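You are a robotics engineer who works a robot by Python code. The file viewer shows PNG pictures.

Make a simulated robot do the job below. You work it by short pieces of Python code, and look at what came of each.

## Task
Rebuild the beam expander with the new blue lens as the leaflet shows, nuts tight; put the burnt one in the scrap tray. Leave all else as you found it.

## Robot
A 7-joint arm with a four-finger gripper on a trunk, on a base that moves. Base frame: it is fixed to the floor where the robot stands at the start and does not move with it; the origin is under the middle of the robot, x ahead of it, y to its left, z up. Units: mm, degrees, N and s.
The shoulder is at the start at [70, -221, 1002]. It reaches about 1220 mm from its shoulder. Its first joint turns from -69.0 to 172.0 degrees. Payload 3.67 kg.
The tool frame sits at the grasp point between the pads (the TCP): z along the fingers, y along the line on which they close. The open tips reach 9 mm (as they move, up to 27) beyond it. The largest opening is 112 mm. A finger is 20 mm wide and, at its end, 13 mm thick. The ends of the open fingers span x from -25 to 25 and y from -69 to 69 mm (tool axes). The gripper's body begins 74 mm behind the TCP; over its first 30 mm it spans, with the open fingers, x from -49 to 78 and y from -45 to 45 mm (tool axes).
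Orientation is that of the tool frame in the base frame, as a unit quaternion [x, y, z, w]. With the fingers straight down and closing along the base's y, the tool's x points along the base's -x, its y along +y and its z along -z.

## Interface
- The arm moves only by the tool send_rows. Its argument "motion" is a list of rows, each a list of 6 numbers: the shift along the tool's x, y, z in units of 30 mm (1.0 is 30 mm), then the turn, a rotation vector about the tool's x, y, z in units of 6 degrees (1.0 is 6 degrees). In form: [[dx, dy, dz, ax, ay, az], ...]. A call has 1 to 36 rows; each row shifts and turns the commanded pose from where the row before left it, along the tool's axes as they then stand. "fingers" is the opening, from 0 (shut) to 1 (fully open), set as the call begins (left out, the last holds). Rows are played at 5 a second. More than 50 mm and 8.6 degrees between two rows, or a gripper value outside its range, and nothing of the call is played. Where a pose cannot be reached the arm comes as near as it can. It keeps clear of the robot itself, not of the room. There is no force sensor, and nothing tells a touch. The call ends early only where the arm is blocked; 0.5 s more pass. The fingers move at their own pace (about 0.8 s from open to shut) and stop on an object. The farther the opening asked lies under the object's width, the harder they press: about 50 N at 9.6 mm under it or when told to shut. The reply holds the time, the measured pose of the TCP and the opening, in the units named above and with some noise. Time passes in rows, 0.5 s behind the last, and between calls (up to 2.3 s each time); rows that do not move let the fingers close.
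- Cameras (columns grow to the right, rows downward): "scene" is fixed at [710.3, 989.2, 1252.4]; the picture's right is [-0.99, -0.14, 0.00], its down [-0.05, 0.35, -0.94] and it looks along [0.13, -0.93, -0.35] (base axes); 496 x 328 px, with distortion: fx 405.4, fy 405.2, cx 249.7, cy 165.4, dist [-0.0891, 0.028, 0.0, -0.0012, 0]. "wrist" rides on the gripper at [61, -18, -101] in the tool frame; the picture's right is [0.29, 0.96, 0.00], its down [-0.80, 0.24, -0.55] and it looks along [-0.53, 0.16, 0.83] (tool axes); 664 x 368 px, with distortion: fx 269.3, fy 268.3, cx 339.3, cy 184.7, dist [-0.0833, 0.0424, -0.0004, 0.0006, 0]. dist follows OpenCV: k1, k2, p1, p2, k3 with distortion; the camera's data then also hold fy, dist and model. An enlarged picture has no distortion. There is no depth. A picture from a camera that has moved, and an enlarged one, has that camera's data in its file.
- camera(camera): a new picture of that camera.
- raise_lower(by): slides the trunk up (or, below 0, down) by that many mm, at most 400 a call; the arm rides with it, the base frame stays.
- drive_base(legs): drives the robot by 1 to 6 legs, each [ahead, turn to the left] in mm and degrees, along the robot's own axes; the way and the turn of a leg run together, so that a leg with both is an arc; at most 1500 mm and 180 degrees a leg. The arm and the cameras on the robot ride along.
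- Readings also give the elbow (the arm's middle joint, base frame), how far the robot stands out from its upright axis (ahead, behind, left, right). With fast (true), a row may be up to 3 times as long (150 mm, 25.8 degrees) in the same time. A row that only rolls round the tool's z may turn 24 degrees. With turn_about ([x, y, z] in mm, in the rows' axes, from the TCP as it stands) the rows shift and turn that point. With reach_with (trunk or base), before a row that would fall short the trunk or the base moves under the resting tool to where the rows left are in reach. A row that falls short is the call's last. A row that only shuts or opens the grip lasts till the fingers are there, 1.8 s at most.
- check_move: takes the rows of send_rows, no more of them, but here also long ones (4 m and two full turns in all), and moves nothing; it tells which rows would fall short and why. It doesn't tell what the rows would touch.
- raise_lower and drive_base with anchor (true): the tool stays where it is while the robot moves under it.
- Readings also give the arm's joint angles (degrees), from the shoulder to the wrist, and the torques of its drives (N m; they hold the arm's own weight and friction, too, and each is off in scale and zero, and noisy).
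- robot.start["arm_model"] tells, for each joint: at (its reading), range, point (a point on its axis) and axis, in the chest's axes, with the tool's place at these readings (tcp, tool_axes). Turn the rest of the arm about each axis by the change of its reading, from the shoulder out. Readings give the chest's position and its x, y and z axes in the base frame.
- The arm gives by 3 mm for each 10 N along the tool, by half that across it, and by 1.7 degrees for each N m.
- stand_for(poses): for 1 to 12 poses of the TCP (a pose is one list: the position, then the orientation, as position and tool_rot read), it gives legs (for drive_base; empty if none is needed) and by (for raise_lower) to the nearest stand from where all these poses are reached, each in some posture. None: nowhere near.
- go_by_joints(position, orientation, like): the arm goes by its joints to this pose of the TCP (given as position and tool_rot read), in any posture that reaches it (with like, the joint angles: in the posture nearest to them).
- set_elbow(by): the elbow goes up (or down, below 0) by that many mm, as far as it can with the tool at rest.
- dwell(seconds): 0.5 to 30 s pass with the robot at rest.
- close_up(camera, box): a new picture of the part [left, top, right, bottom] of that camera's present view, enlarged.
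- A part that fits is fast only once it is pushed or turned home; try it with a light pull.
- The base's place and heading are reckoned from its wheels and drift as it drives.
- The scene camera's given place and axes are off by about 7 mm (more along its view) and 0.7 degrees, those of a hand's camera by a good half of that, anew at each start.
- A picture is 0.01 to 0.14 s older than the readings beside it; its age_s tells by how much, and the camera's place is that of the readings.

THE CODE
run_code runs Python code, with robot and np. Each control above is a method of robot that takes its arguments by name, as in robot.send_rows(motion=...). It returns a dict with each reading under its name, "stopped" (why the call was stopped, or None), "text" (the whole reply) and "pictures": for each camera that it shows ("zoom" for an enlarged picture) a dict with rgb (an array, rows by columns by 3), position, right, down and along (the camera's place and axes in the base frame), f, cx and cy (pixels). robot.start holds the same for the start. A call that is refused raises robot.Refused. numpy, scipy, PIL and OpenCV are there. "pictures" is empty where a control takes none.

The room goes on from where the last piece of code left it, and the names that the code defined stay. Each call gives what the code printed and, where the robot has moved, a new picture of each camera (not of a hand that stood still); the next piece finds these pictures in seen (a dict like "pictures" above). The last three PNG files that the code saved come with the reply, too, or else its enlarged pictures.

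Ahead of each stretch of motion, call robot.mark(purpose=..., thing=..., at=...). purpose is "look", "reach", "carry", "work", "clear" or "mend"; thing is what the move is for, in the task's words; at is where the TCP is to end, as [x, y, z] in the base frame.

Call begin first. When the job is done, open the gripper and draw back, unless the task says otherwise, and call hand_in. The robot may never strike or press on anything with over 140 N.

Request:
begin()

```text
The code runs in /workdir/runs/start0.
time_s: 0.0
position: [414.3, 307.2, 1020.6]
tool_rot: [0.0, 1.0, 0.0, 0.0]
opening: 112.0
joint angles: [119.1, -2.5, 94.7, 103.9, 119.0, 86.1, -73.3]
joint torques: [25.59, 16.24, 19.02, -6.71, -0.2, 0.65, -0.34]
elbow: [519.3, -159.1, 1258.4]
trunk travel left (down, up): [-450.0, 390.0]
robot x, y, heading: [-0.9, -1.4, -0.3]
stands out: [613.0, 280.0, 385.0, 300.0]
chest position: [0.2, -0.7, 1001.9]
chest axes: [[1.0, 0.0, -0.0002], [0.0, 1.0, 0.0001], [0.0002, -0.0001, 1.0]]
at 0 s; pictures: scene, wrist
```

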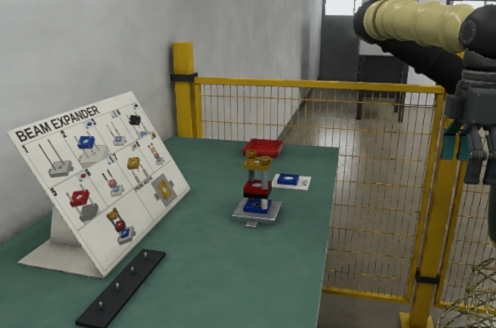

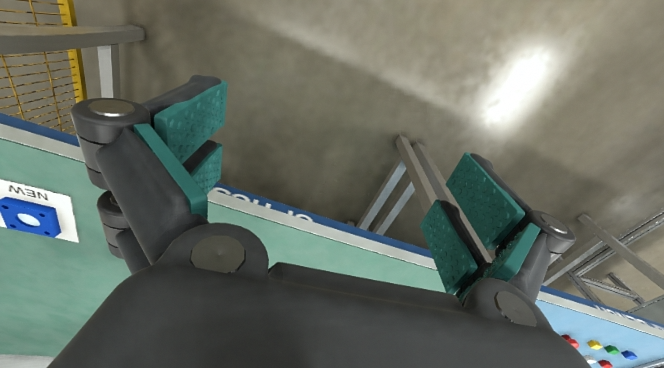

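```python
from PIL import Image
import cv2, json
print({k:v for k,v in robot.start.items() if k not in('pictures',)})
def save(p,name,s=1):
    im=Image.fromarray(p['rgb'])
    if s!=1: im=im.resize((im.width*s,im.height*s),Image.LANCZOS)
    im.save(name)
for n,b in [('leaf',[0,85,200,285]),('asm',[215,130,325,235]),('rack',[65,235,180,328])]:
    r=robot.close_up(camera='scene',box=b)
    p=r['pictures']['zoom']
    print({k:(v if k!='rgb' else v.shape) for k,v in p.items()})
    save(p,n+'.png')
```

```text
{'stopped': None, 'text': 'time_s: 0.0\nposition: [414.3, 307.2, 1020.6]\ntool_rot: [0.0, 1.0, 0.0, 0.0]\nopening: 112.0\njoint angles: [119.1, -2.5, 94.7, 103.9, 119.0, 86.1, -73.3]\njoint torques: [25.59, 16.24, 19.02, -6.71, -0.2, 0.65, -0.34]\nelbow: [519.3, -159.1, 1258.4]\ntrunk travel left (down, up): [-450.0, 390.0]\nrobot x, y, heading: [-0.9, -1.4, -0.3]\nstands out: [613.0, 280.0, 385.0, 300.0]\nchest position: [0.2, -0.7, 1001.9]\nchest axes: [[1.0, 0.0, -0.0002], [0.0, 1.0, 0.0001], [0.0002, -0.0001, 1.0]]', 'time_s': 0.0, 'position': [414.3, 307.2, 1020.6], 'tool_rot': [0.0, 1.0, 0.0, 0.0], 'opening': 112.0, 'joint angles': [119.1, -2.5, 94.7, 103.9, 119.0, 86.1, -73.3], 'joint torques': [25.59, 16.24, 19.02, -6.71, -0.2, 0.65, -0.34], 'elbow': [519.3, -159.1, 1258.4], 'trunk travel left (down, up)': [-450.0, 390.0], 'robot x, y, heading': [-0.9, -1.4, -0.3], 'stands out': [613.0, 280.0, 385.0, 300.0], 'chest position': [0.2, -0.7, 1001.9], 'chest axes': [[1.0, 0.0, -0.0002], [0.0, 1.0, 0.0001], [0.0002, -0.0001, 1.0]], 'arm_model': {'at': [119.14, -2.49, 94.75, 103.94, 119.04, 86.13, -73.34], 'range': [[-66.0, 170.0], [-23.0, 147.0], [-147.0, 147.0], [2.0, 144.0], [-164.0, 164.0], [-115.0, 115.0], [-172.0, 172.0]], 'point': [[69.8, -136.1, 0.1], [69.8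, -221.4, 0.1], [205.9, -214.6, 76.0], [520.7, -162.4, 255.0], [507.0, -5.3, 262.3], [413.7, 306.7, 240.3], [413.7, 306.7, 185.3]], 'axis': [[0.0, -1.0, 0.0001], [0.487, -0.0001, -0.8734], [0.8726, 0.0435, 0.4866], [-0.4822, -0.0826, 0.8721], [-0.286, 0.9558, -0.0676], [-0.958, -0.2867, -0.0002], [0.0002, 0.0, -1.0]], 'slides': [False, False, False, False, False, False, False], 'tcp': [413.7, 306.7, 18.8], 'tool_axes': [[-1.0, 0.0, -0.0002], [0.0, 1.0, 0.0], [0.0002, 0.0, -1.0]]}}
{'position': array([ 710.3,  989.2, 1252.4]), 'right': array([-0.9899, -0.1416,  0.    ]), 'down': array([-0.05  ,  0.3498, -0.9355]), 'along': array([ 0.1325, -0.9261, -0.3533]), 'f': 634.1, 'cx': 416.5, 'cy': 129.9, 'age_s': 0.073, 'rgb': (324, 496, 3)}
{'position': array([ 710.3,  989.2, 1252.4]), 'right': array([-0.9899, -0.1416,  0.    ]), 'down': array([-0.05  ,  0.3498, -0.9355]), 'along': array([ 0.1325, -0.9261, -0.3533]), 'f': 1244.3, 'cx': 185.0, 'cy': 109.1, 'age_s': 0.073, 'rgb': (324, 496, 3)}
{'position': array([ 710.3,  989.2, 1252.4]), 'right': array([-0.9899, -0.1416,  0.    ]), 'down': array([-0.05  ,  0.3498, -0.9355]), 'along': array([ 0.1325, -0.9261, -0.3533]), 'f': 1346.5, 'cx': 679.8, 'cy': -232.5, 'age_s': 0.073, 'rgb': (324, 496, 3)}
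at 0 s; pictures: leaf.png, asm.png, rack.png
```

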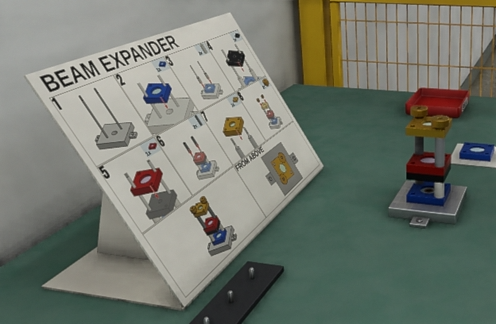

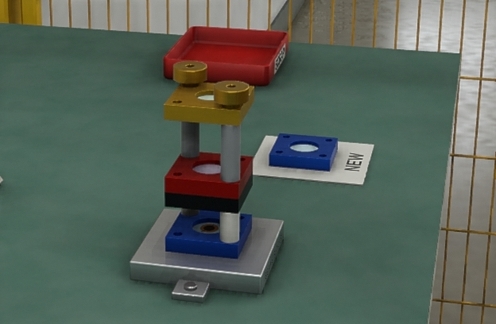

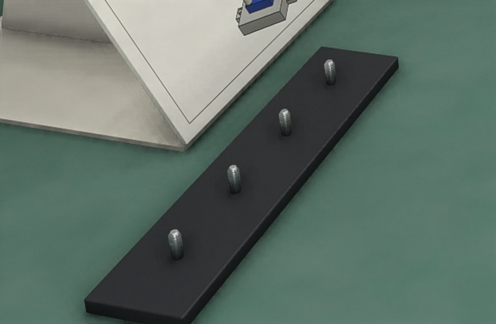

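```python
def zoom(cam,b,name=None,s=2):
    r=robot.close_up(camera=cam,box=b)
    p=r['pictures']['zoom']
    if name: save(p,name,s)
    return p
zoom('scene',[25,100,115,190],'a.png')
zoom('scene',[90,90,180,180],'b.png')
zoom('scene',[55,165,145,255],'c.png')
```

```text
at 0 s; pictures: a.png, b.png, c.png
```

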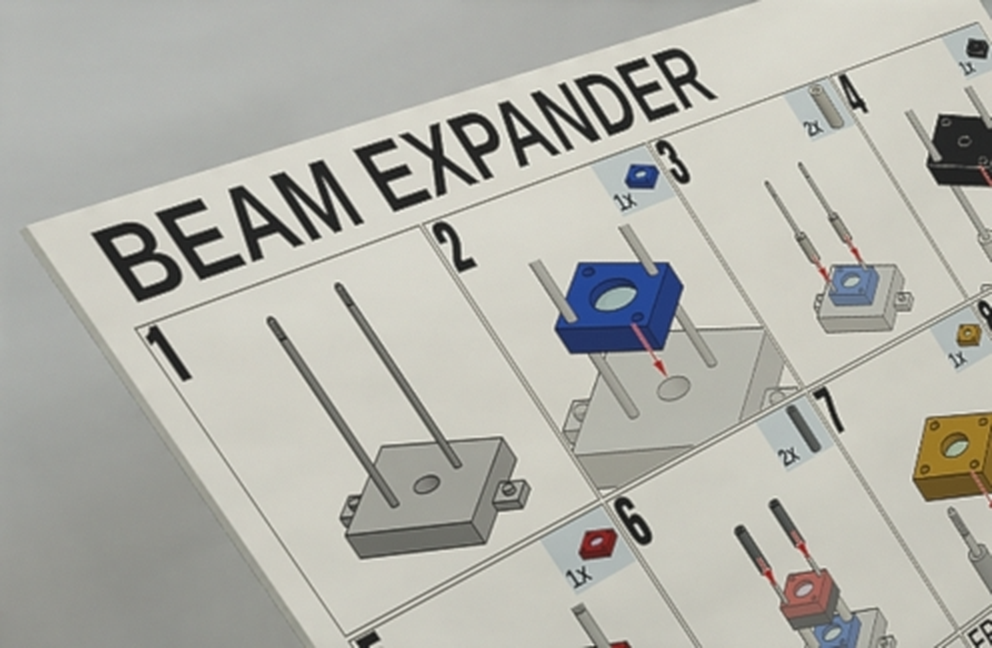

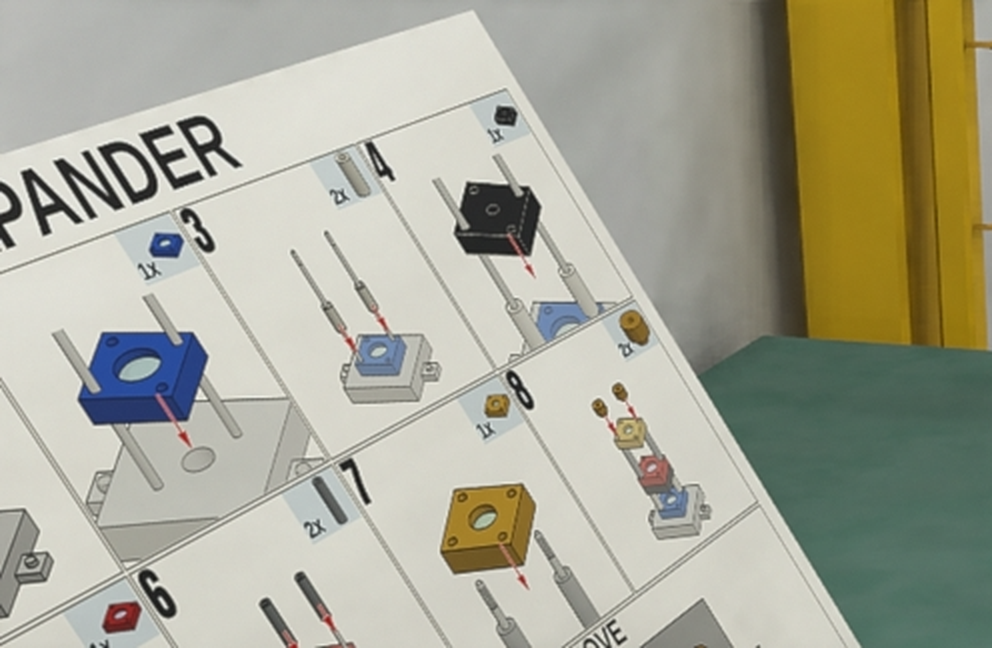

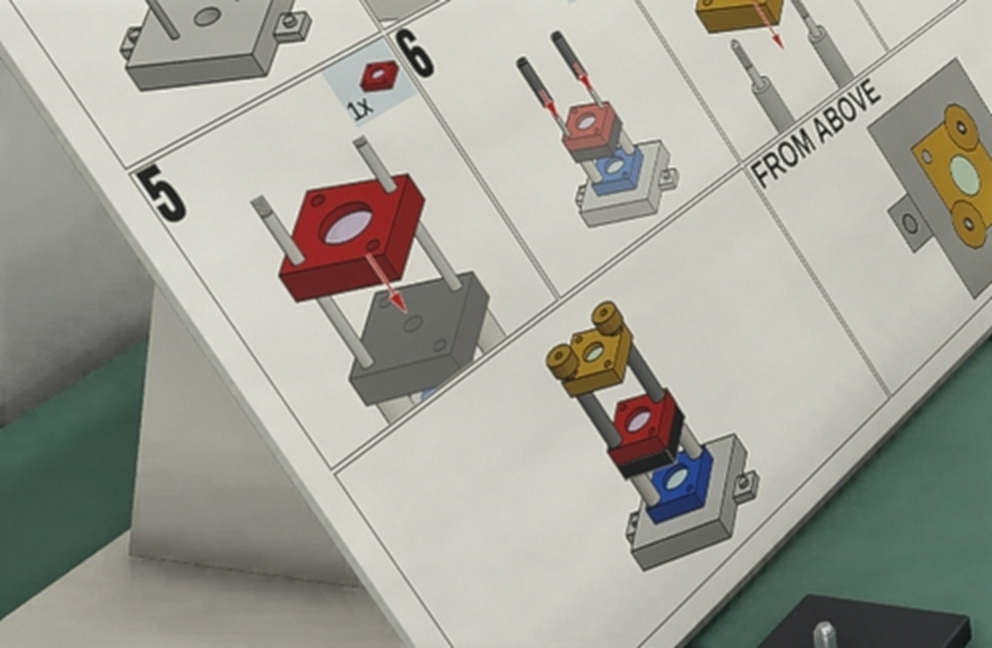

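```python
zA=zoom('scene',[228,140,288,190],'a.png')
zB=zoom('scene',[228,180,288,230],'b.png')
zC=zoom('scene',[140,165,200,215],'c.png')
for z in (zA,zB): print({k:(v if k!='rgb' else v.shape) for k,v in z.items()})
```

```text
{'position': array([ 710.3,  989.2, 1252.4]), 'right': array([-0.9899, -0.1416,  0.    ]), 'down': array([-0.05  ,  0.3498, -0.9355]), 'along': array([ 0.1325, -0.9261, -0.3533]), 'f': 2624.2, 'cx': 194.0, 'cy': 164.5, 'age_s': 0.073, 'rgb': (324, 496, 3)}
{'position': array([ 710.3,  989.2, 1252.4]), 'right': array([-0.9899, -0.1416,  0.    ]), 'down': array([-0.05  ,  0.3498, -0.9355]), 'along': array([ 0.1325, -0.9261, -0.3533]), 'f': 2615.3, 'cx': 194.2, 'cy': -94.3, 'age_s': 0.073, 'rgb': (324, 496, 3)}
at 0 s; pictures: a.png, b.png, c.png
```

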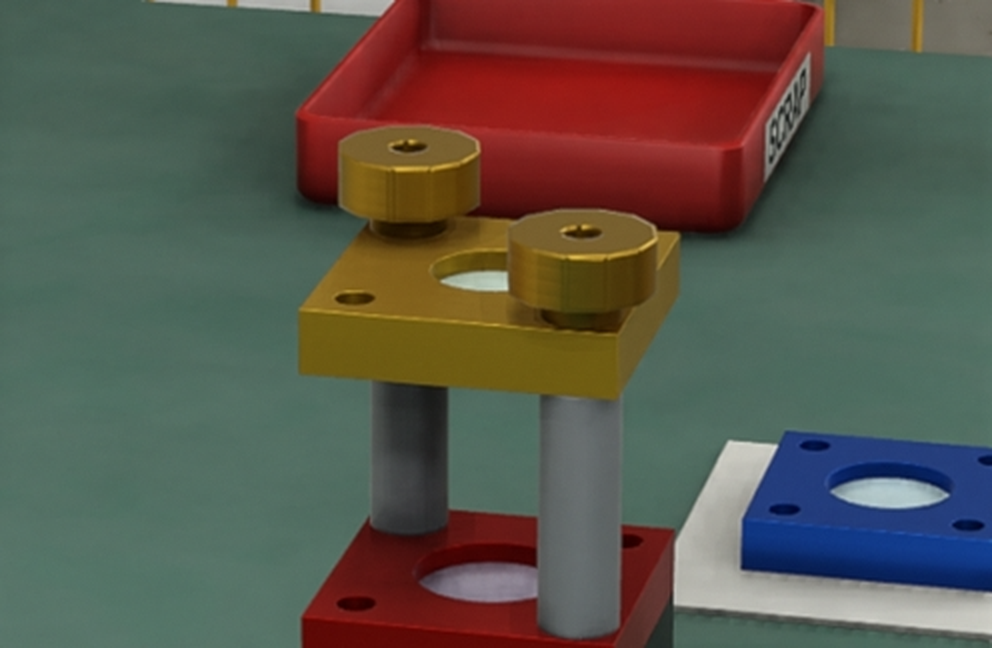

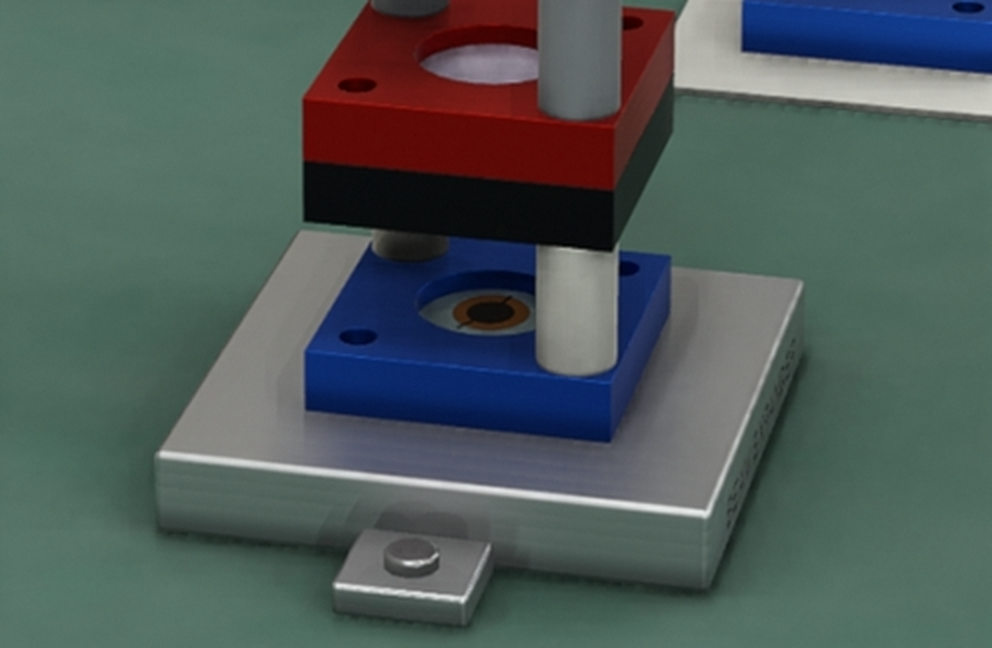

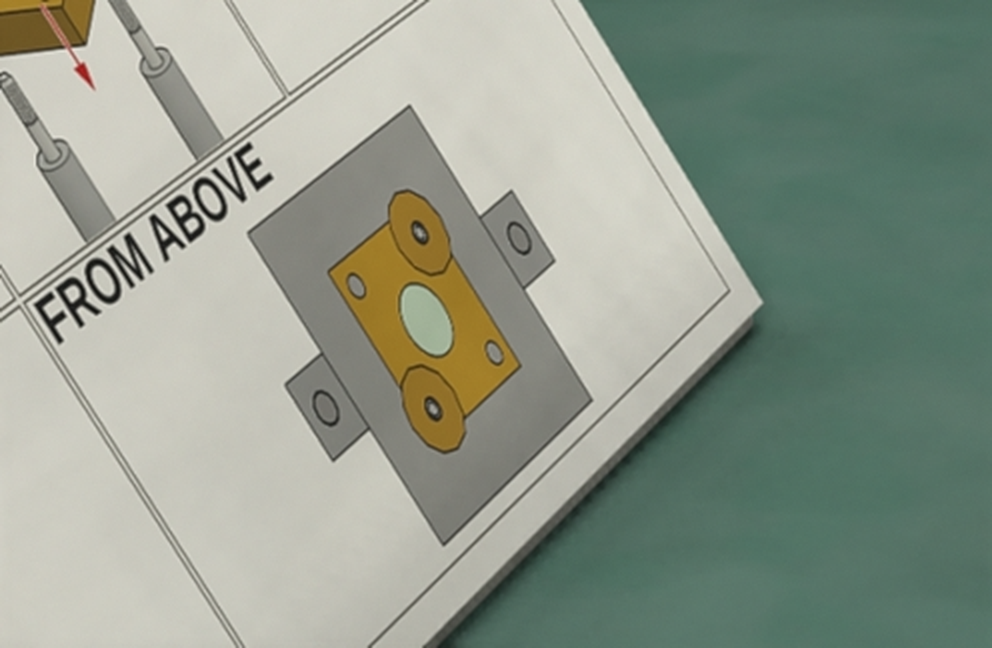

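```python
from scipy.spatial.transform import Rotation as Rot
np.set_printoptions(precision=2,suppress=True,linewidth=160)
S0=robot.start['pictures']['scene']; W0=robot.start['pictures']['wrist']
for z in (S0,W0): print({k:(v if k!='rgb' else v.shape) for k,v in z.items()})
wz=zoom('wrist',[0,160,110,260],'a.png')
print({k:(v if k!='rgb' else v.shape) for k,v in wz.items()})
sz=zoom('scene',[262,160,322,200],'b.png')
print({k:(v if k!='rgb' else v.shape) for k,v in sz.items()})
save(W0,'c.png',2)
```

```text
{'position': array([ 710.3,  989.2, 1252.4]), 'right': array([-0.99, -0.14,  0.  ]), 'down': array([-0.05,  0.35, -0.94]), 'along': array([ 0.13, -0.93, -0.35]), 'f': 405.4, 'cx': 249.7, 'cy': 165.4, 'fy': 405.2, 'dist': array([-0.09,  0.03,  0.  , -0.  ,  0.  ]), 'model': 'radial', 'age_s': 0.073, 'rgb': (328, 496, 3)}
{'position': array([ 354.2,  287.2, 1121.8]), 'right': array([-0.29,  0.96,  0.  ]), 'down': array([0.8 , 0.24, 0.55]), 'along': array([ 0.53,  0.16, -0.83]), 'f': 269.3, 'cx': 339.3, 'cy': 184.7, 'fy': 268.3, 'dist': array([-0.08,  0.04, -0.  ,  0.  ,  0.  ]), 'model': 'radial', 'age_s': 0.036, 'rgb': (368, 664, 3)}
{'position': array([ 354.2,  287.2, 1121.8]), 'right': array([-0.29,  0.96,  0.  ]), 'down': array([0.8 , 0.24, 0.55]), 'along': array([ 0.53,  0.16, -0.83]), 'f': 952.0, 'cx': 1235.2, 'cy': 91.0, 'age_s': 0.036, 'rgb': (370, 664, 3)}
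{'position': array([ 710.3,  989.2, 1252.4]), 'right': array([-0.99, -0.14,  0.  ]), 'down': array([-0.05,  0.35, -0.94]), 'along': array([ 0.13, -0.93, -0.35]), 'f': 3270.5, 'cx': -94.7, 'cy': 43.9, 'age_s': 0.073, 'rgb': (324, 496, 3)}
at 0 s; pictures: a.png, b.png, c.png
```

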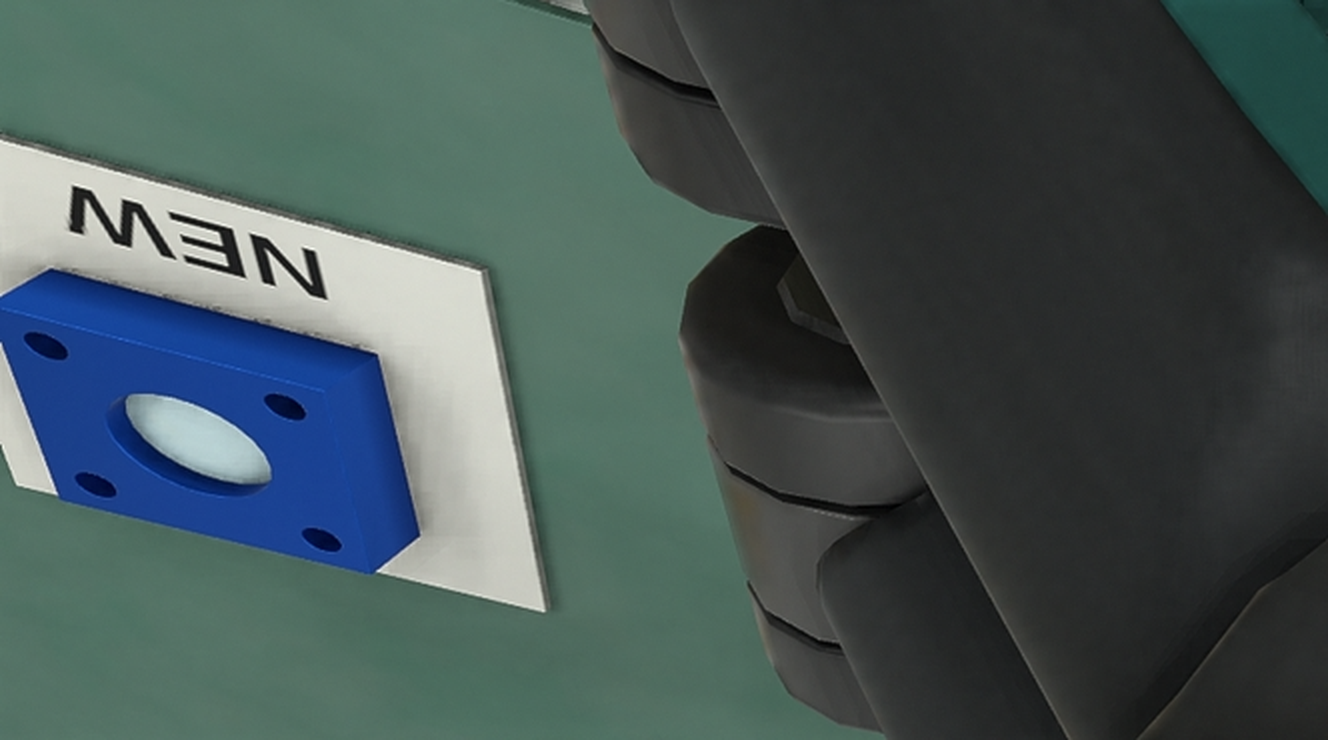

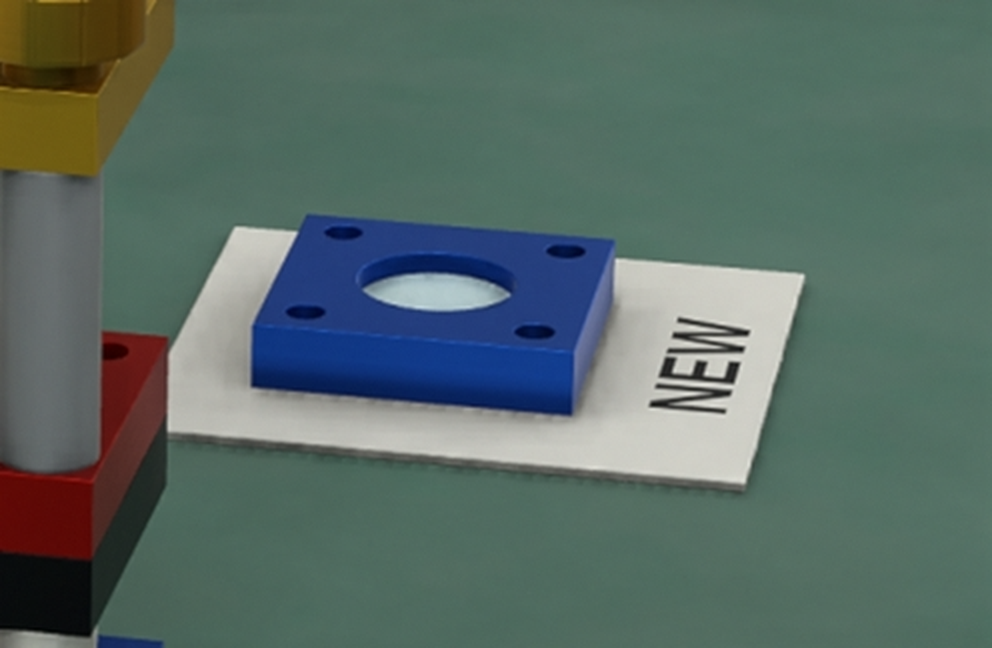

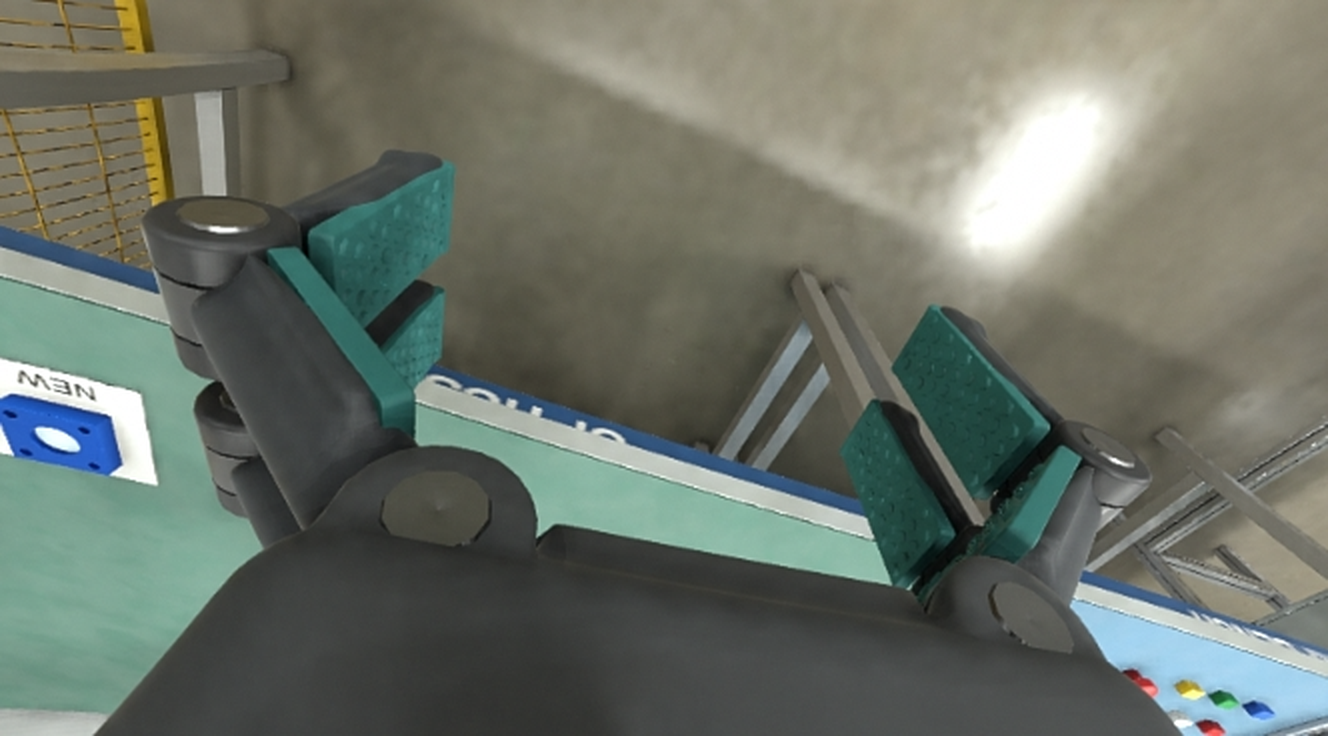

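```python
def ray(p,u,v,s=1):
    # s: scale of the saved picture
    u=(u+0.5)/s-0.5; v=(v+0.5)/s-0.5
    if 'dist' in p and p.get('dist') is not None:
        K=np.array([[p['f'],0,p['cx']],[0,p.get('fy',p['f']),p['cy']],[0,0,1]])
        x,y=cv2.undistortPointsIter(np.array([[[u,v]]],float),K,np.array(p['dist'],float),None,None,(3,50,1e-9))[0,0]
    else:
        x=(u-p['cx'])/p['f']; y=(v-p['cy'])/p['f']
    d=x*np.array(p['right'])+y*np.array(p['down'])+np.array(p['along'])
    return np.array(p['position'],float),d/np.linalg.norm(d)
def tri(*rs):
    A=np.zeros((3,3));b=np.zeros(3)
    for o,d in rs:
        M=np.eye(3)-np.outer(d,d);A+=M;b+=M@o
    X=np.linalg.solve(A,b)
    return X,[round(float(np.linalg.norm(np.cross(X-o,d))),2) for o,d in rs]
def onz(r,z):
    o,d=r; return o+d*(z-o[2])/d[2]
def proj(p,X,s=1):
    X=np.atleast_2d(X)-np.array(p['position'])
    c=np.stack([X@np.array(p['right']),X@np.array(p['down']),X@np.array(p['along'])],1)
    x=c[:,0]/c[:,2];y=c[:,1]/c[:,2]
    if p.get('dist') is not None:
        k1,k2,p1,p2,k3=p['dist'];r2=x*x+y*y;g=1+k1*r2+k2*r2*r2+k3*r2**3
        x,y=x*g+2*p1*x*y+p2*(r2+2*x*x),y*g+p1*(r2+2*y*y)+2*p2*x*y
    uv=np.stack([x*p['f']+p['cx'],y*p.get('fy',p['f'])+p['cy']],1)
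    return (uv+0.5)*s-0.5
pairs=[((45,346),(566,251)),((285,407),(535,331)),((321,540),(306,312)),((96,485),(343,232)),((326,391),(574,351)),((372,574),(253,324)),((378,354),(573,414)),((420,535),(252,386)),((486,268),(745,484))]
for w,s in pairs: print(*tri(ray(wz,*w,2),ray(sz,*s,2)))
print(S0['right'],np.array(S0['right'])*1000,np.array(S0['dist'])*1000)
```

```text
[ 731.87 -119.98  809.23] [4.09, 4.09]
[735.74 -77.33 810.36] [3.47, 3.47]
[776.22 -80.99 810.58] [3.94, 3.94]
[ 772.5  -123.34  809.56] [4.34, 4.34]
[728.55 -67.99 810.54] [3.13, 3.13]
[784.94 -73.38 810.72] [3.74, 3.74]
[728.27 -68.04 798.55] [3.1, 3.1]
[784.85 -73.59 798.62] [3.6, 3.6]
[698.   -41.84 797.74] [2.16, 2.16]
[-0.99 -0.14  0.  ] [-989.9 -141.6    0. ] [-89.1  28.    0.   -1.2   0. ]
at 0 s; pictures: none, as the robot has not moved
```

```python
ZT=797
print('base bottom corners',onz(ray(zB,158,527,2),ZT),onz(ray(zB,708,589,2),ZT),onz(ray(zB,804,343,2),ZT))
def vert(r,xy):
    o,d=r; t=((np.array(xy)-o[:2])@d[:2])/(d[:2]@d[:2]); return o+t*d
c=onz(ray(zB,708,589,2),ZT)
print('base top',vert(ray(zB,710,515,2),c[:2]))
zb=vert(ray(zB,710,515,2),c[:2])[2]
b1=onz(ray(zB,306,410,2),zb);b2=onz(ray(zB,610,440,2),zb)
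print('blue bottom',b1,b2)
for n,p,u,v in [('blue top',zB,611,379),('black bot',zB,612,250),('black top',zB,613,190),('red top',zB,614,125),('yel bot',zA,617,399),('yel top',zA,618,333)]:
    print(n,vert(ray(p,u,v,2),b2[:2]))
zy=vert(ray(zA,618,333,2),b2[:2])[2]
for u,v in [(299,309),(618,333),(680,233),(354,298)]: print(onz(ray(zA,u,v,2),zy))
for dz in (14,16,18,20): print(dz,onz(ray(zA,581,232,2),zy+dz),onz(ray(zA,408,146,2),zy+dz))
rk=zoom('scene',[65,235,180,328],'a.png')
tr=zoom('scene',[230,128,300,168],'b.png')
S=robot.camera(camera='scene')['pictures']['scene'];save(S,'c.png',2)
for u,v in [(138,147),(339,148),(318,327),(176,139),(0,265)]: print('table',onz(ray(S,u,v),ZT))
```

```text
base bottom corners [870.58 163.92 797.  ] [770.14 172.57 797.  ] [759.94  73.07 797.  ]
base top [770.1  172.57 811.74]
blue bottom [846.7  143.   811.74] [790.41 146.86 811.74]
blue top [790.41 146.86 824.04]
black bot [790.62 146.88 849.68]
black top [790.62 146.88 861.44]
red top [790.63 146.88 874.07]
yel bot [790.88 146.91 920.35]
yel top [790.89 146.91 932.56]
[847.12 143.01 932.56]
[790.89 146.91 932.56]
[784.94  94.3  932.56]
[838.45 136.2  932.56]
14 [798.72 135.39 946.56] [834.86  93.55 946.56]
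16 [798.15 140.98 948.56] [834.05  99.41 948.56]
18 [797.57 146.56 950.56] [833.23 105.27 950.56]
20 [796.99 152.14 952.56] [832.42 111.12 952.56]
table [1310.26 -334.73  797.  ]
table [ 587.26 -426.15  797.  ]
table [674.49 486.67 797.  ]
table [1203.15 -449.67  797.  ]
table [1288.22  414.09  797.  ]
at 0 s; pictures: a.png, b.png, c.png
```

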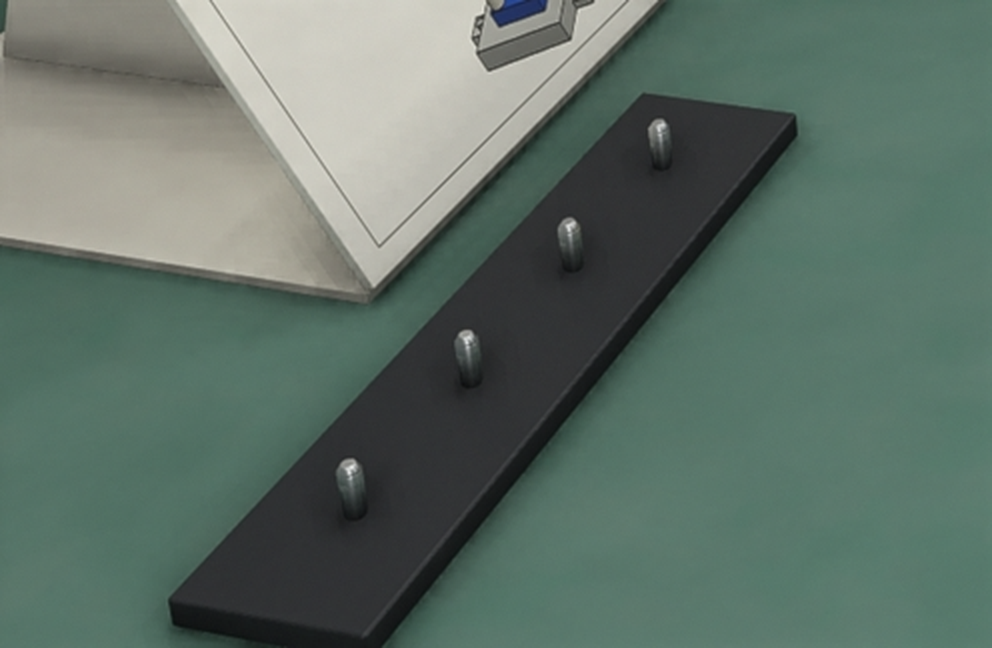

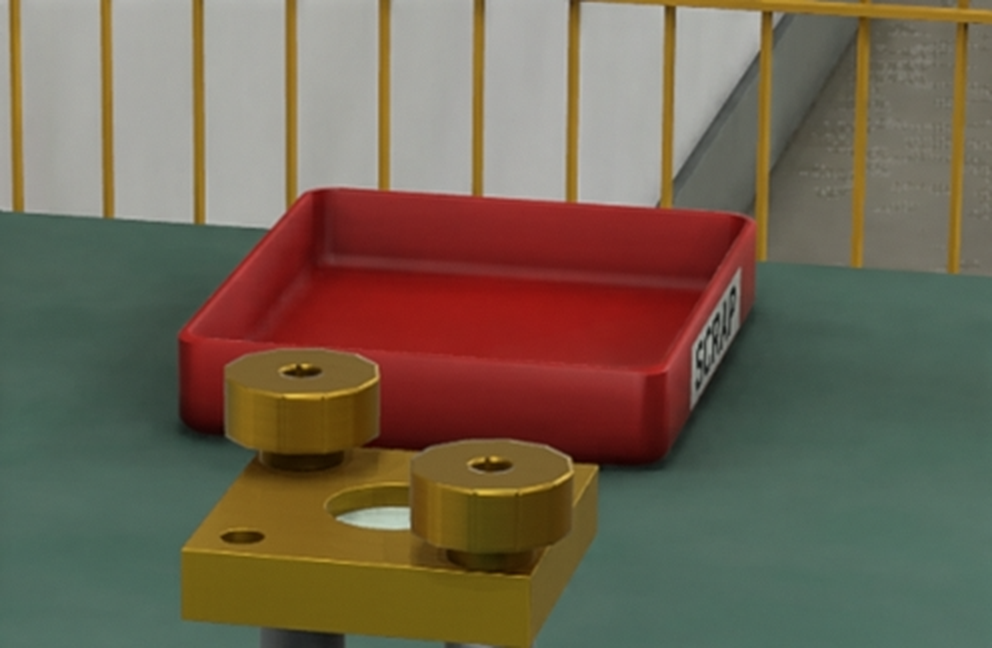

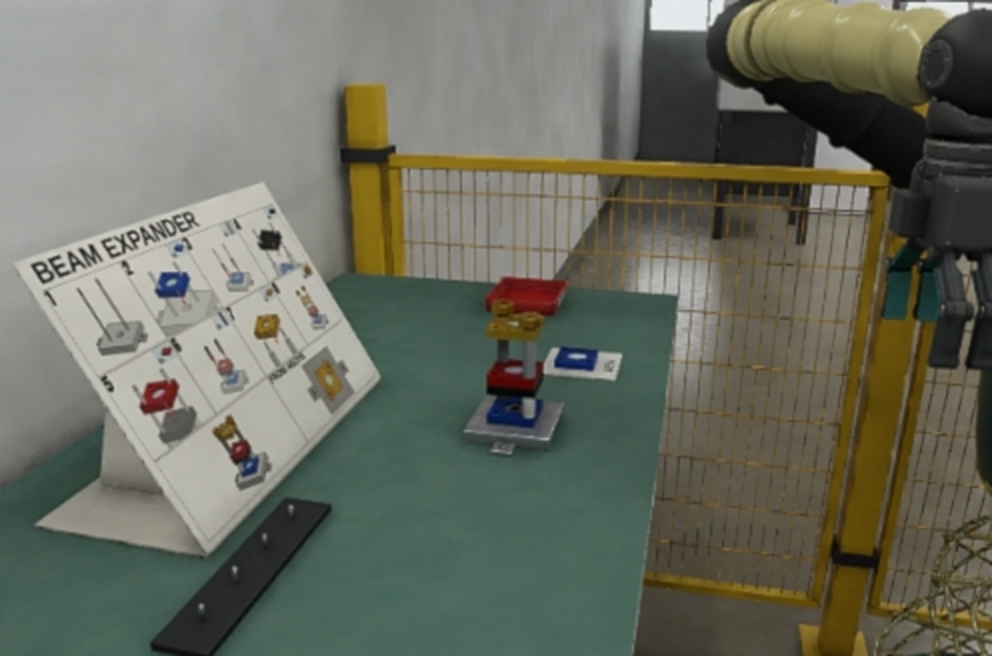

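```python
print('rack corners',[onz(ray(rk,u,v,2),ZT) for u,v in [(172,624),(797,134)]])
c=onz(ray(rk,172,624,2),ZT); zr=vert(ray(rk,170,600,2),c[:2])[2]; print(zr)
for (u,v),(u2,v2) in zip([(354,512),(470,380),(572,266),(661,164)],[(349,461),(467,332),(569,219),(659,120)]):
    b=onz(ray(rk,u,v,2),zr); print('peg',b,vert(ray(rk,u2,v2,2),b[:2]))
print('tray',[onz(ray(tr,u,v,2),ZT) for u,v in [(180,432),(668,465),(757,285)]])
print('leaflet',[onz(ray(S,u,v,2),ZT) for u,v in [(206,555),(380,380),(37,526)]])
c=onz(ray(S,206,555,2),ZT)
poses=[]
for p in [(816,118,960),(816,118,820),(816,118,1030),(960,500,830),(960,330,830),(820,-330,830),(754,-100,805)]:
    poses.append(list(p)+[0,1,0,0])
r=robot.stand_for(poses=poses);print(r['text'])
```

```text
rack corners [array([1052.13,  539.52,  797.  ]), array([976.76, 324.81, 797.  ])]
803.7306674658928
peg [1024.    505.65  803.73] [1023.39  505.26  818.55]
peg [1018.36  455.23  803.73] [1017.58  454.78  818.36]
peg [1012.31  405.49  803.73] [1011.67  405.16  818.82]
peg [1006.84  355.24  803.73] [1006.15  354.92  818.52]
tray [array([ 918.04, -294.68,  797.  ]), array([ 800.11, -287.71,  797.  ]), array([ 788.22, -429.62,  797.  ])]
leaflet [array([1067.54,  415.72,  797.  ]), array([1017.28,    6.34,  797.  ]), array([1257.02,  400.63,  797.  ])]
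legs: [[0.0, 36.9], [375.0, 0.0], [0.0, -36.9]]
by: 0.0
at 0 s; pictures: scene, wrist
```

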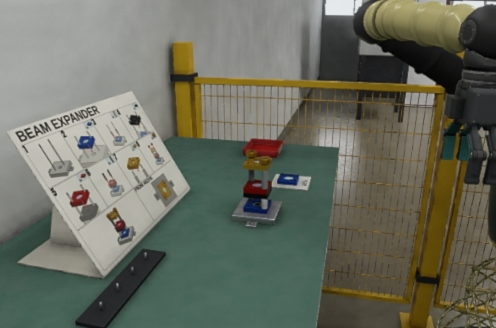

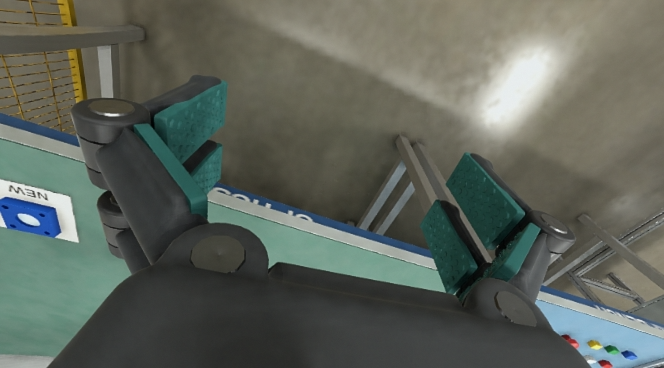

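```python
gz=zoom('scene',[400,70,496,200],'a.png')
print({k:(v if k!='rgb' else v.shape) for k,v in gz.items()})
f1=zoom('wrist',[110,60,270,230],'b.png'); f2=zoom('wrist',[400,140,580,320],'c.png')
AM=robot.start['arm_model']
def fk(q):
    Rr=np.eye(3);t=np.zeros(3);pts=[];axs=[]
    for i in range(7):
        a=np.array(AM['axis'][i]);a/=np.linalg.norm(a);p=np.array(AM['point'][i])
        pts.append(Rr@p+t);axs.append(Rr@a)
        Ri=Rot.from_rotvec(a*np.radians(q[i]-AM['at'][i])).as_matrix()
        t=t+Rr@(p-Ri@p);Rr=Rr@Ri
    return Rr@np.array(AM['tcp'])+t,Rr@np.array(AM['tool_axes']).T,np.array(pts),np.array(axs)
print(fk(AM['at'])[:2])
print([m for m in dir(robot) if not m.startswith('_')])
```

```text
{'position': array([ 710.3,  989.2, 1252.4]), 'right': array([-0.99, -0.14,  0.  ]), 'down': array([-0.05,  0.35, -0.94]), 'along': array([ 0.13, -0.93, -0.35]), 'f': 975.0, 'cx': -144.5, 'cy': 238.2, 'age_s': 0.073, 'rgb': (324, 496, 3)}
(array([413.7, 306.7,  18.8]), array([[-1.,  0.,  0.],
       [ 0.,  1.,  0.],
       [-0.,  0., -1.]]))
['Refused', 'start']
at 0 s; pictures: a.png, b.png, c.png
```

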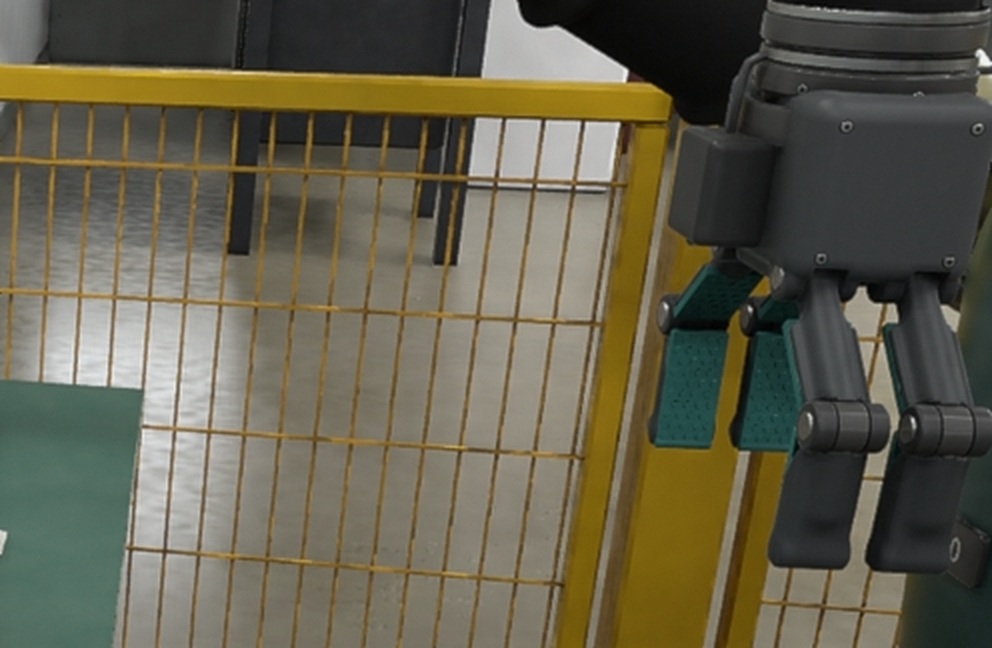

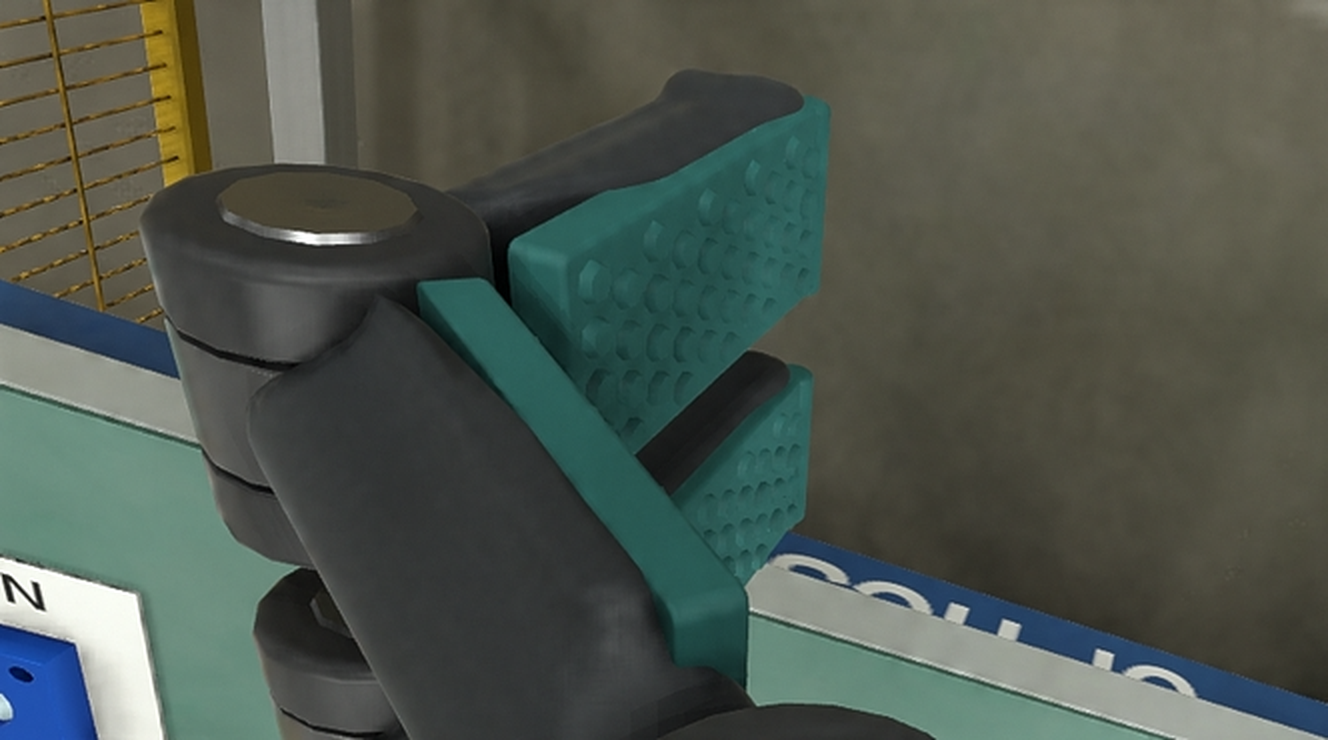

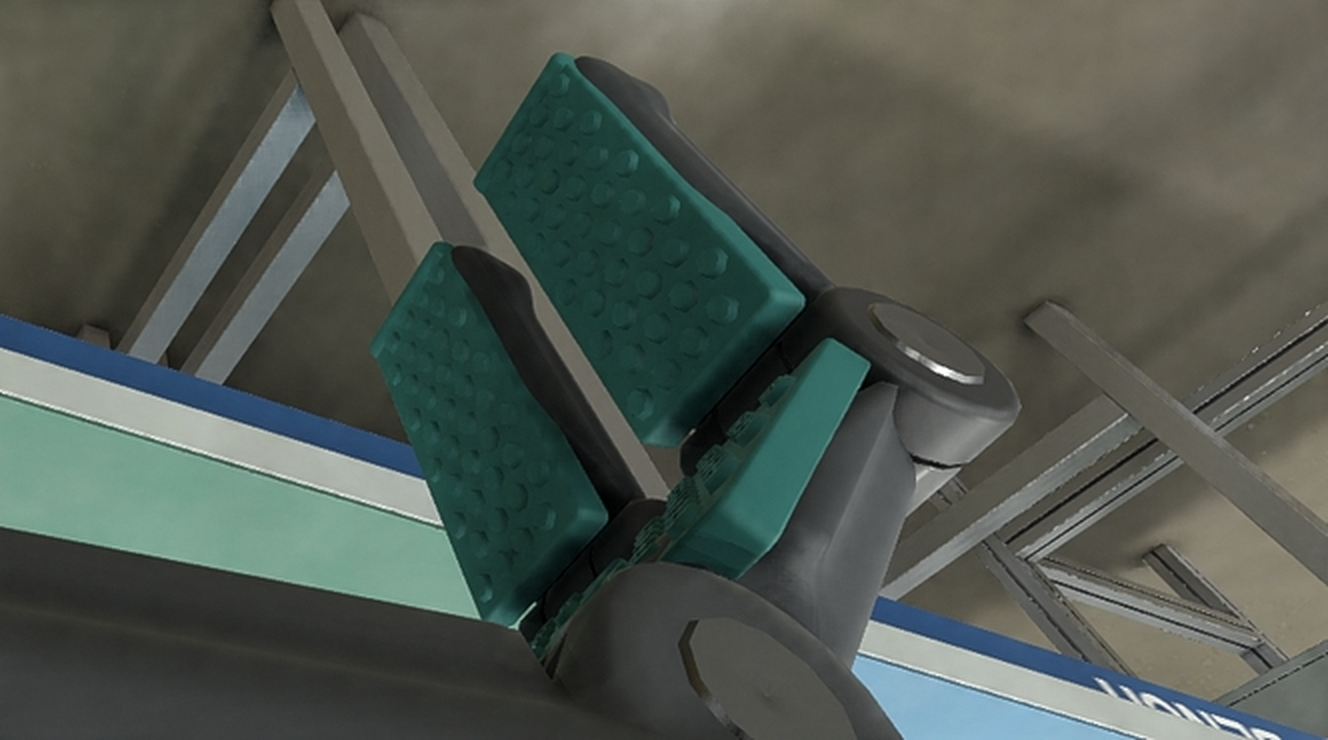

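```python
def Rq(q): return Rot.from_quat(q).as_matrix()
cur=robot.start
P0=np.array(cur['position']);R0=Rq(cur['tool_rot'])
def totool(r,P,Rm): return Rm.T@(r[0]-P),Rm.T@r[1]
def onax(r,k,val):
    o,d=r;return o+d*(val-o[k])/d[k]
print('cam in tool',R0.T@(W0['position']-P0),R0.T@W0['right']*1000,R0.T@W0['down']*1000,R0.T@W0['along']*1000)
for u,v in [(829,108),(819,292),(811,372),(805,518),(570,255)]: print(onax(totool(ray(f1,u,v,2),P0,R0),1,-56))
for u,v in [(555,55),(475,184),(434,245),(371,350),(770,295),(575,515),(483,620)]: print(onax(totool(ray(f2,u,v,2),P0,R0),1,56))
# scene view of gripper: points on plane y_tool
for n,u,v,yy in [('tip outer',770,565,66),('tip outer',850,565,66),('tip outer',868,568,66),('tip outer',947,570,66),('knuckle',808,428,66),('body ll',800,275,45),('body lr',975,280,45),('body ul',805,95,45),('box ll',693,243,15),('box ul',706,140,15),('far pad',653,443,-56),('far pad',712,445,-56),('far pad top',672,333,-56)]:
    print(n,onax(totool(ray(gz,u,v,2),P0,R0),1,yy))
```

```text
cam in tool [  60.1  -20.  -101.2] [288.3 957.5  -0.3] [-798.2  240.1 -552.5] [-528.9  159.4  833.5]
[ 24.18 -56.     8.89]
[  5.19 -56.     9.32]
[ -3.74 -56.     8.38]
[-23.6  -56.     9.38]
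[ 25.4  -56.   -35.25]
[21.82 56.   15.71]
[ 2.13 56.   15.57]
[-8.81 56.   16.14]
[-28.54  56.    15.58]
[ 22.09  56.   -30.53]
[ -8.17  56.   -30.22]
[-26.61  56.   -30.14]
tip outer [-41.97  66.    15.04]
tip outer [-18.26  66.    13.59]
tip outer [-12.76  66.    14.3 ]
tip outer [10.47 66.   13.56]
knuckle [-39.23  66.   -31.52]
body ll [-42.21  45.   -74.94]
body lr [  8.75  45.   -75.24]
body ul [ -51.16   45.   -130.92]
box ll [-65.13  15.   -77.08]
box ul [ -66.87   15.   -111.05]
far pad [-41.84 -56.    16.8 ]
far pad [-20.79 -56.    16.53]
far pad top [-42.17 -56.   -26.46]
at 0 s; pictures: none, as the robot has not moved
```

```python
CH=np.array([0.2,-0.7,1001.9])
def Rz(a): return Rot.from_euler('z',a,degrees=True).as_matrix()
def ori(az,tilt=0):
    # az: heading of tool x (camera side); tilt: fingers lean toward that heading, camera on the upper side
    t=np.radians(tilt)
    x=np.array([np.cos(t),0,np.sin(t)]);z=np.array([np.sin(t),0,-np.cos(t)]);y=np.cross(z,x)
    return Rz(az)@np.stack([x,y,z],1)
def ikstep(q,P,Rm,ch=CH,it=30):
    q=np.array(q,float)
    for _ in range(it):
        p,Rr,pts,axs=fk(q)
        e=np.r_[P-ch-p,Rot.from_matrix(Rm@Rr.T).as_rotvec()*300]
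        if np.linalg.norm(e)<1e-3:break
        J=np.vstack([np.cross(axs,p-pts).T,axs.T*300])
        q+=np.degrees(J.T@np.linalg.solve(J@J.T+1e-2*np.eye(6),e))
    return q
def simik(q,a,b,n=30):
    for s in np.linspace(0,1,n+1)[1:]:
        q=ikstep(q,a[0]+(b[0]-a[0])*s,ori(a[1]+(b[1]-a[1])*s,a[2]+(b[2]-a[2])*s))
    return q
print(ori(180))
q=np.array(AM['at']);a=(P0,180,0)
for b in [(np.array([798,141,1000.]),180,0),(np.array([798,141,960.]),-5,0),(np.array([834,99,960.]),-5,0),(np.array([806,119,980.]),-5,55),(np.array([806,119,846.]),-5,55),(np.array([745,-100,832.]),-5,55),(np.array([845,-360,835.]),-5,55),(np.array([745,280,835.]),-5,55)]:
    q=simik(q,a,b);a=b;print(b,q,fk(q)[2][3]+CH)
```

```text
[[-1.  0.  0.]
 [ 0.  1.  0.]
 [ 0.  0. -1.]]
(array([ 798.,  141., 1000.]), 180, 0) [ 109.33    9.78   86.01   74.07  108.51   94.61 -115.63] [ 560.24 -274.53 1171.35]
(array([798., 141., 960.]), -5, 0) [120.58   6.66  64.07  76.07 125.39  78.91  63.76] [ 526.07 -249.74 1253.01]
(array([834.,  99., 960.]), -5, 0) [119.41   8.79  63.16  72.95 124.6   80.23  59.09] [ 530.11 -269.34 1242.49]
(array([806., 119., 980.]), -5, 55) [138.15   2.58  47.63 104.87  70.49  55.44 114.18] [ 435.73 -218.47 1373.48]
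(array([806., 119., 846.]), -5, 55) [128.71  -1.2   43.26 106.04  58.08  57.09 127.22] [ 491.89 -186.11 1306.1 ]
(array([ 745., -100.,  832.]), -5, 55) [134.37  18.61  31.84 126.72  38.87  56.84 133.84] [ 448.36 -369.72 1328.83]
(array([ 845., -360.,  835.]), -5, 55) [138.92  37.84  14.72 113.83  25.93  34.05 121.45] [ 370.24 -533.72 1292.72]
(array([745., 280., 835.]), -5, 55) [126.95 -15.58  50.5   97.16  67.96  63.35 127.23] [ 478.2   -55.2  1279.99]
at 0 s; pictures: none, as the robot has not moved
```

```python
def readings(n=6):
    rs=[robot.camera(camera='wrist') for _ in range(n)]
    P=np.array([r['position'] for r in rs]);Q=Rot.from_quat([r['tool_rot'] for r in rs])
    return rs,P,Q
r=robot.camera(camera='wrist');print(r['text'])
class St: pass
C=St();C.P=P0.copy();C.az=180.;C.t=0.;C.R=R0.copy();C.last=None
LOG=[]
def plan(wps,step=40,rstep=8.3,ease=True):
    # wps: list of (P,az,tilt[,step]); straight legs, eased at both ends
    poses=[];a=(C.P,C.az,C.t)
    for k,w in enumerate(wps):
        b=(np.array(w[0],float),float(w[1]),float(w[2]));st=w[3] if len(w)>3 else step
        d=np.linalg.norm(b[0]-a[0]);ang=np.hypot(b[1]-a[1],b[2]-a[2])
        rs=rstep if (d>1e-6 or a[2]!=0 or b[2]!=0) else 22
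        n=max(1,int(np.ceil(max(d/st,ang/rs)-1e-9)))
        wts=[1.]*n
        if ease and n>=3:
            if k==0: wts=[0.5]+wts
            if k==len(wps)-1: wts=wts+[0.5]
        for s in np.cumsum(wts)/np.sum(wts):
            poses.append((a[0]+(b[0]-a[0])*s,a[1]+(b[1]-a[1])*s,a[2]+(b[2]-a[2])*s))
        a=b
    return poses
def torows(poses):
    rows=[];P=C.P;Rm=C.R
    for p,az,t in poses:
        Rn=ori(az,t)
        d=Rm.T@(p-P)/30;w=Rot.from_matrix(Rm.T@Rn).as_rotvec(degrees=True)/6
        rows.append([0. if abs(x)<1e-7 else float(x) for x in np.r_[d,w]]);P=p;Rm=Rn
    return rows
def report(r):
    P=np.array(r['position']);Rm=Rq(r['tool_rot'])
    e=Rot.from_matrix(Rm@C.R.T).as_rotvec(degrees=True)
    print('t',r['time_s'],'pos',P,'err',P-C.P,'rot err',e,'open',r['opening'],'stopped',r['stopped'])
    print('   q',r['joint angles'],'tq',r['joint torques'])
def play(poses,opening=None):
    for i in range(0,len(poses),36):
        ps=poses[i:i+36];kw={} if opening is None else {'fingers':float(np.clip(opening/112,0,1))}
        r=robot.send_rows(motion=torows(ps),**kw)
        C.P,C.az,C.t=ps[-1];C.R=ori(C.az,C.t);C.last=r;LOG.append(r)
        report(r)
        if r['stopped']: print(r['text']);break
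    return r
def go(wps,opening=None,**kw): return play(plan(wps,**kw),opening)
def hold(opening,n=1): return play([(C.P,C.az,C.t)]*n,opening)
def check(wps,**kw):
    rows=torows(plan(wps,**kw));print(len(rows),robot.check_move(motion=rows[:36])['text'])
check([((785,145,1030),70,0)])
robot.mark(purpose='reach',thing='near nut',at=[798,141,961])
r=go([((785,145,1030),70,0)],opening=76)
print(r['text'],r['pictures'].keys())
```

```text
taken
16 every row is in reach
t 3.7 pos [ 783.   143.8 1028.9] err [-2.  -1.2 -1.1] rot err [-0.03 -0.16  0.05] open 76.0 stopped None
   q [121.6, 7.8, 70.8, 74.8, 123.8, 86.0, -9.6] tq [35.47, 9.4, 16.74, -7.16, -0.38, 0.58, -0.21]
time_s: 3.7
position: [783.0, 143.8, 1028.9]
tool_rot: [0.819, 0.574, 0.001, 0.001]
opening: 76.0
joint angles: [121.6, 7.8, 70.8, 74.8, 123.8, 86.0, -9.6]
joint torques: [35.47, 9.4, 16.74, -7.16, -0.38, 0.58, -0.21]
elbow: [517.7, -258.6, 1261.5]
joints allow a turn about the tool's z of: [200.0, -170.0]
trunk travel left (down, up): [-450.0, 390.0]
robot x, y, heading: [-0.9, -1.4, -0.3]
stands out: [847.0, 280.0, 300.0, 349.0]
chest position: [0.1, -0.9, 1001.9]
chest axes: [[1.0, 0.0, -0.0001], [0.0, 1.0, 0.0003], [0.0001, -0.0003, 1.0]] dict_keys([])
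at 4 s; pictures: scene, wrist
```

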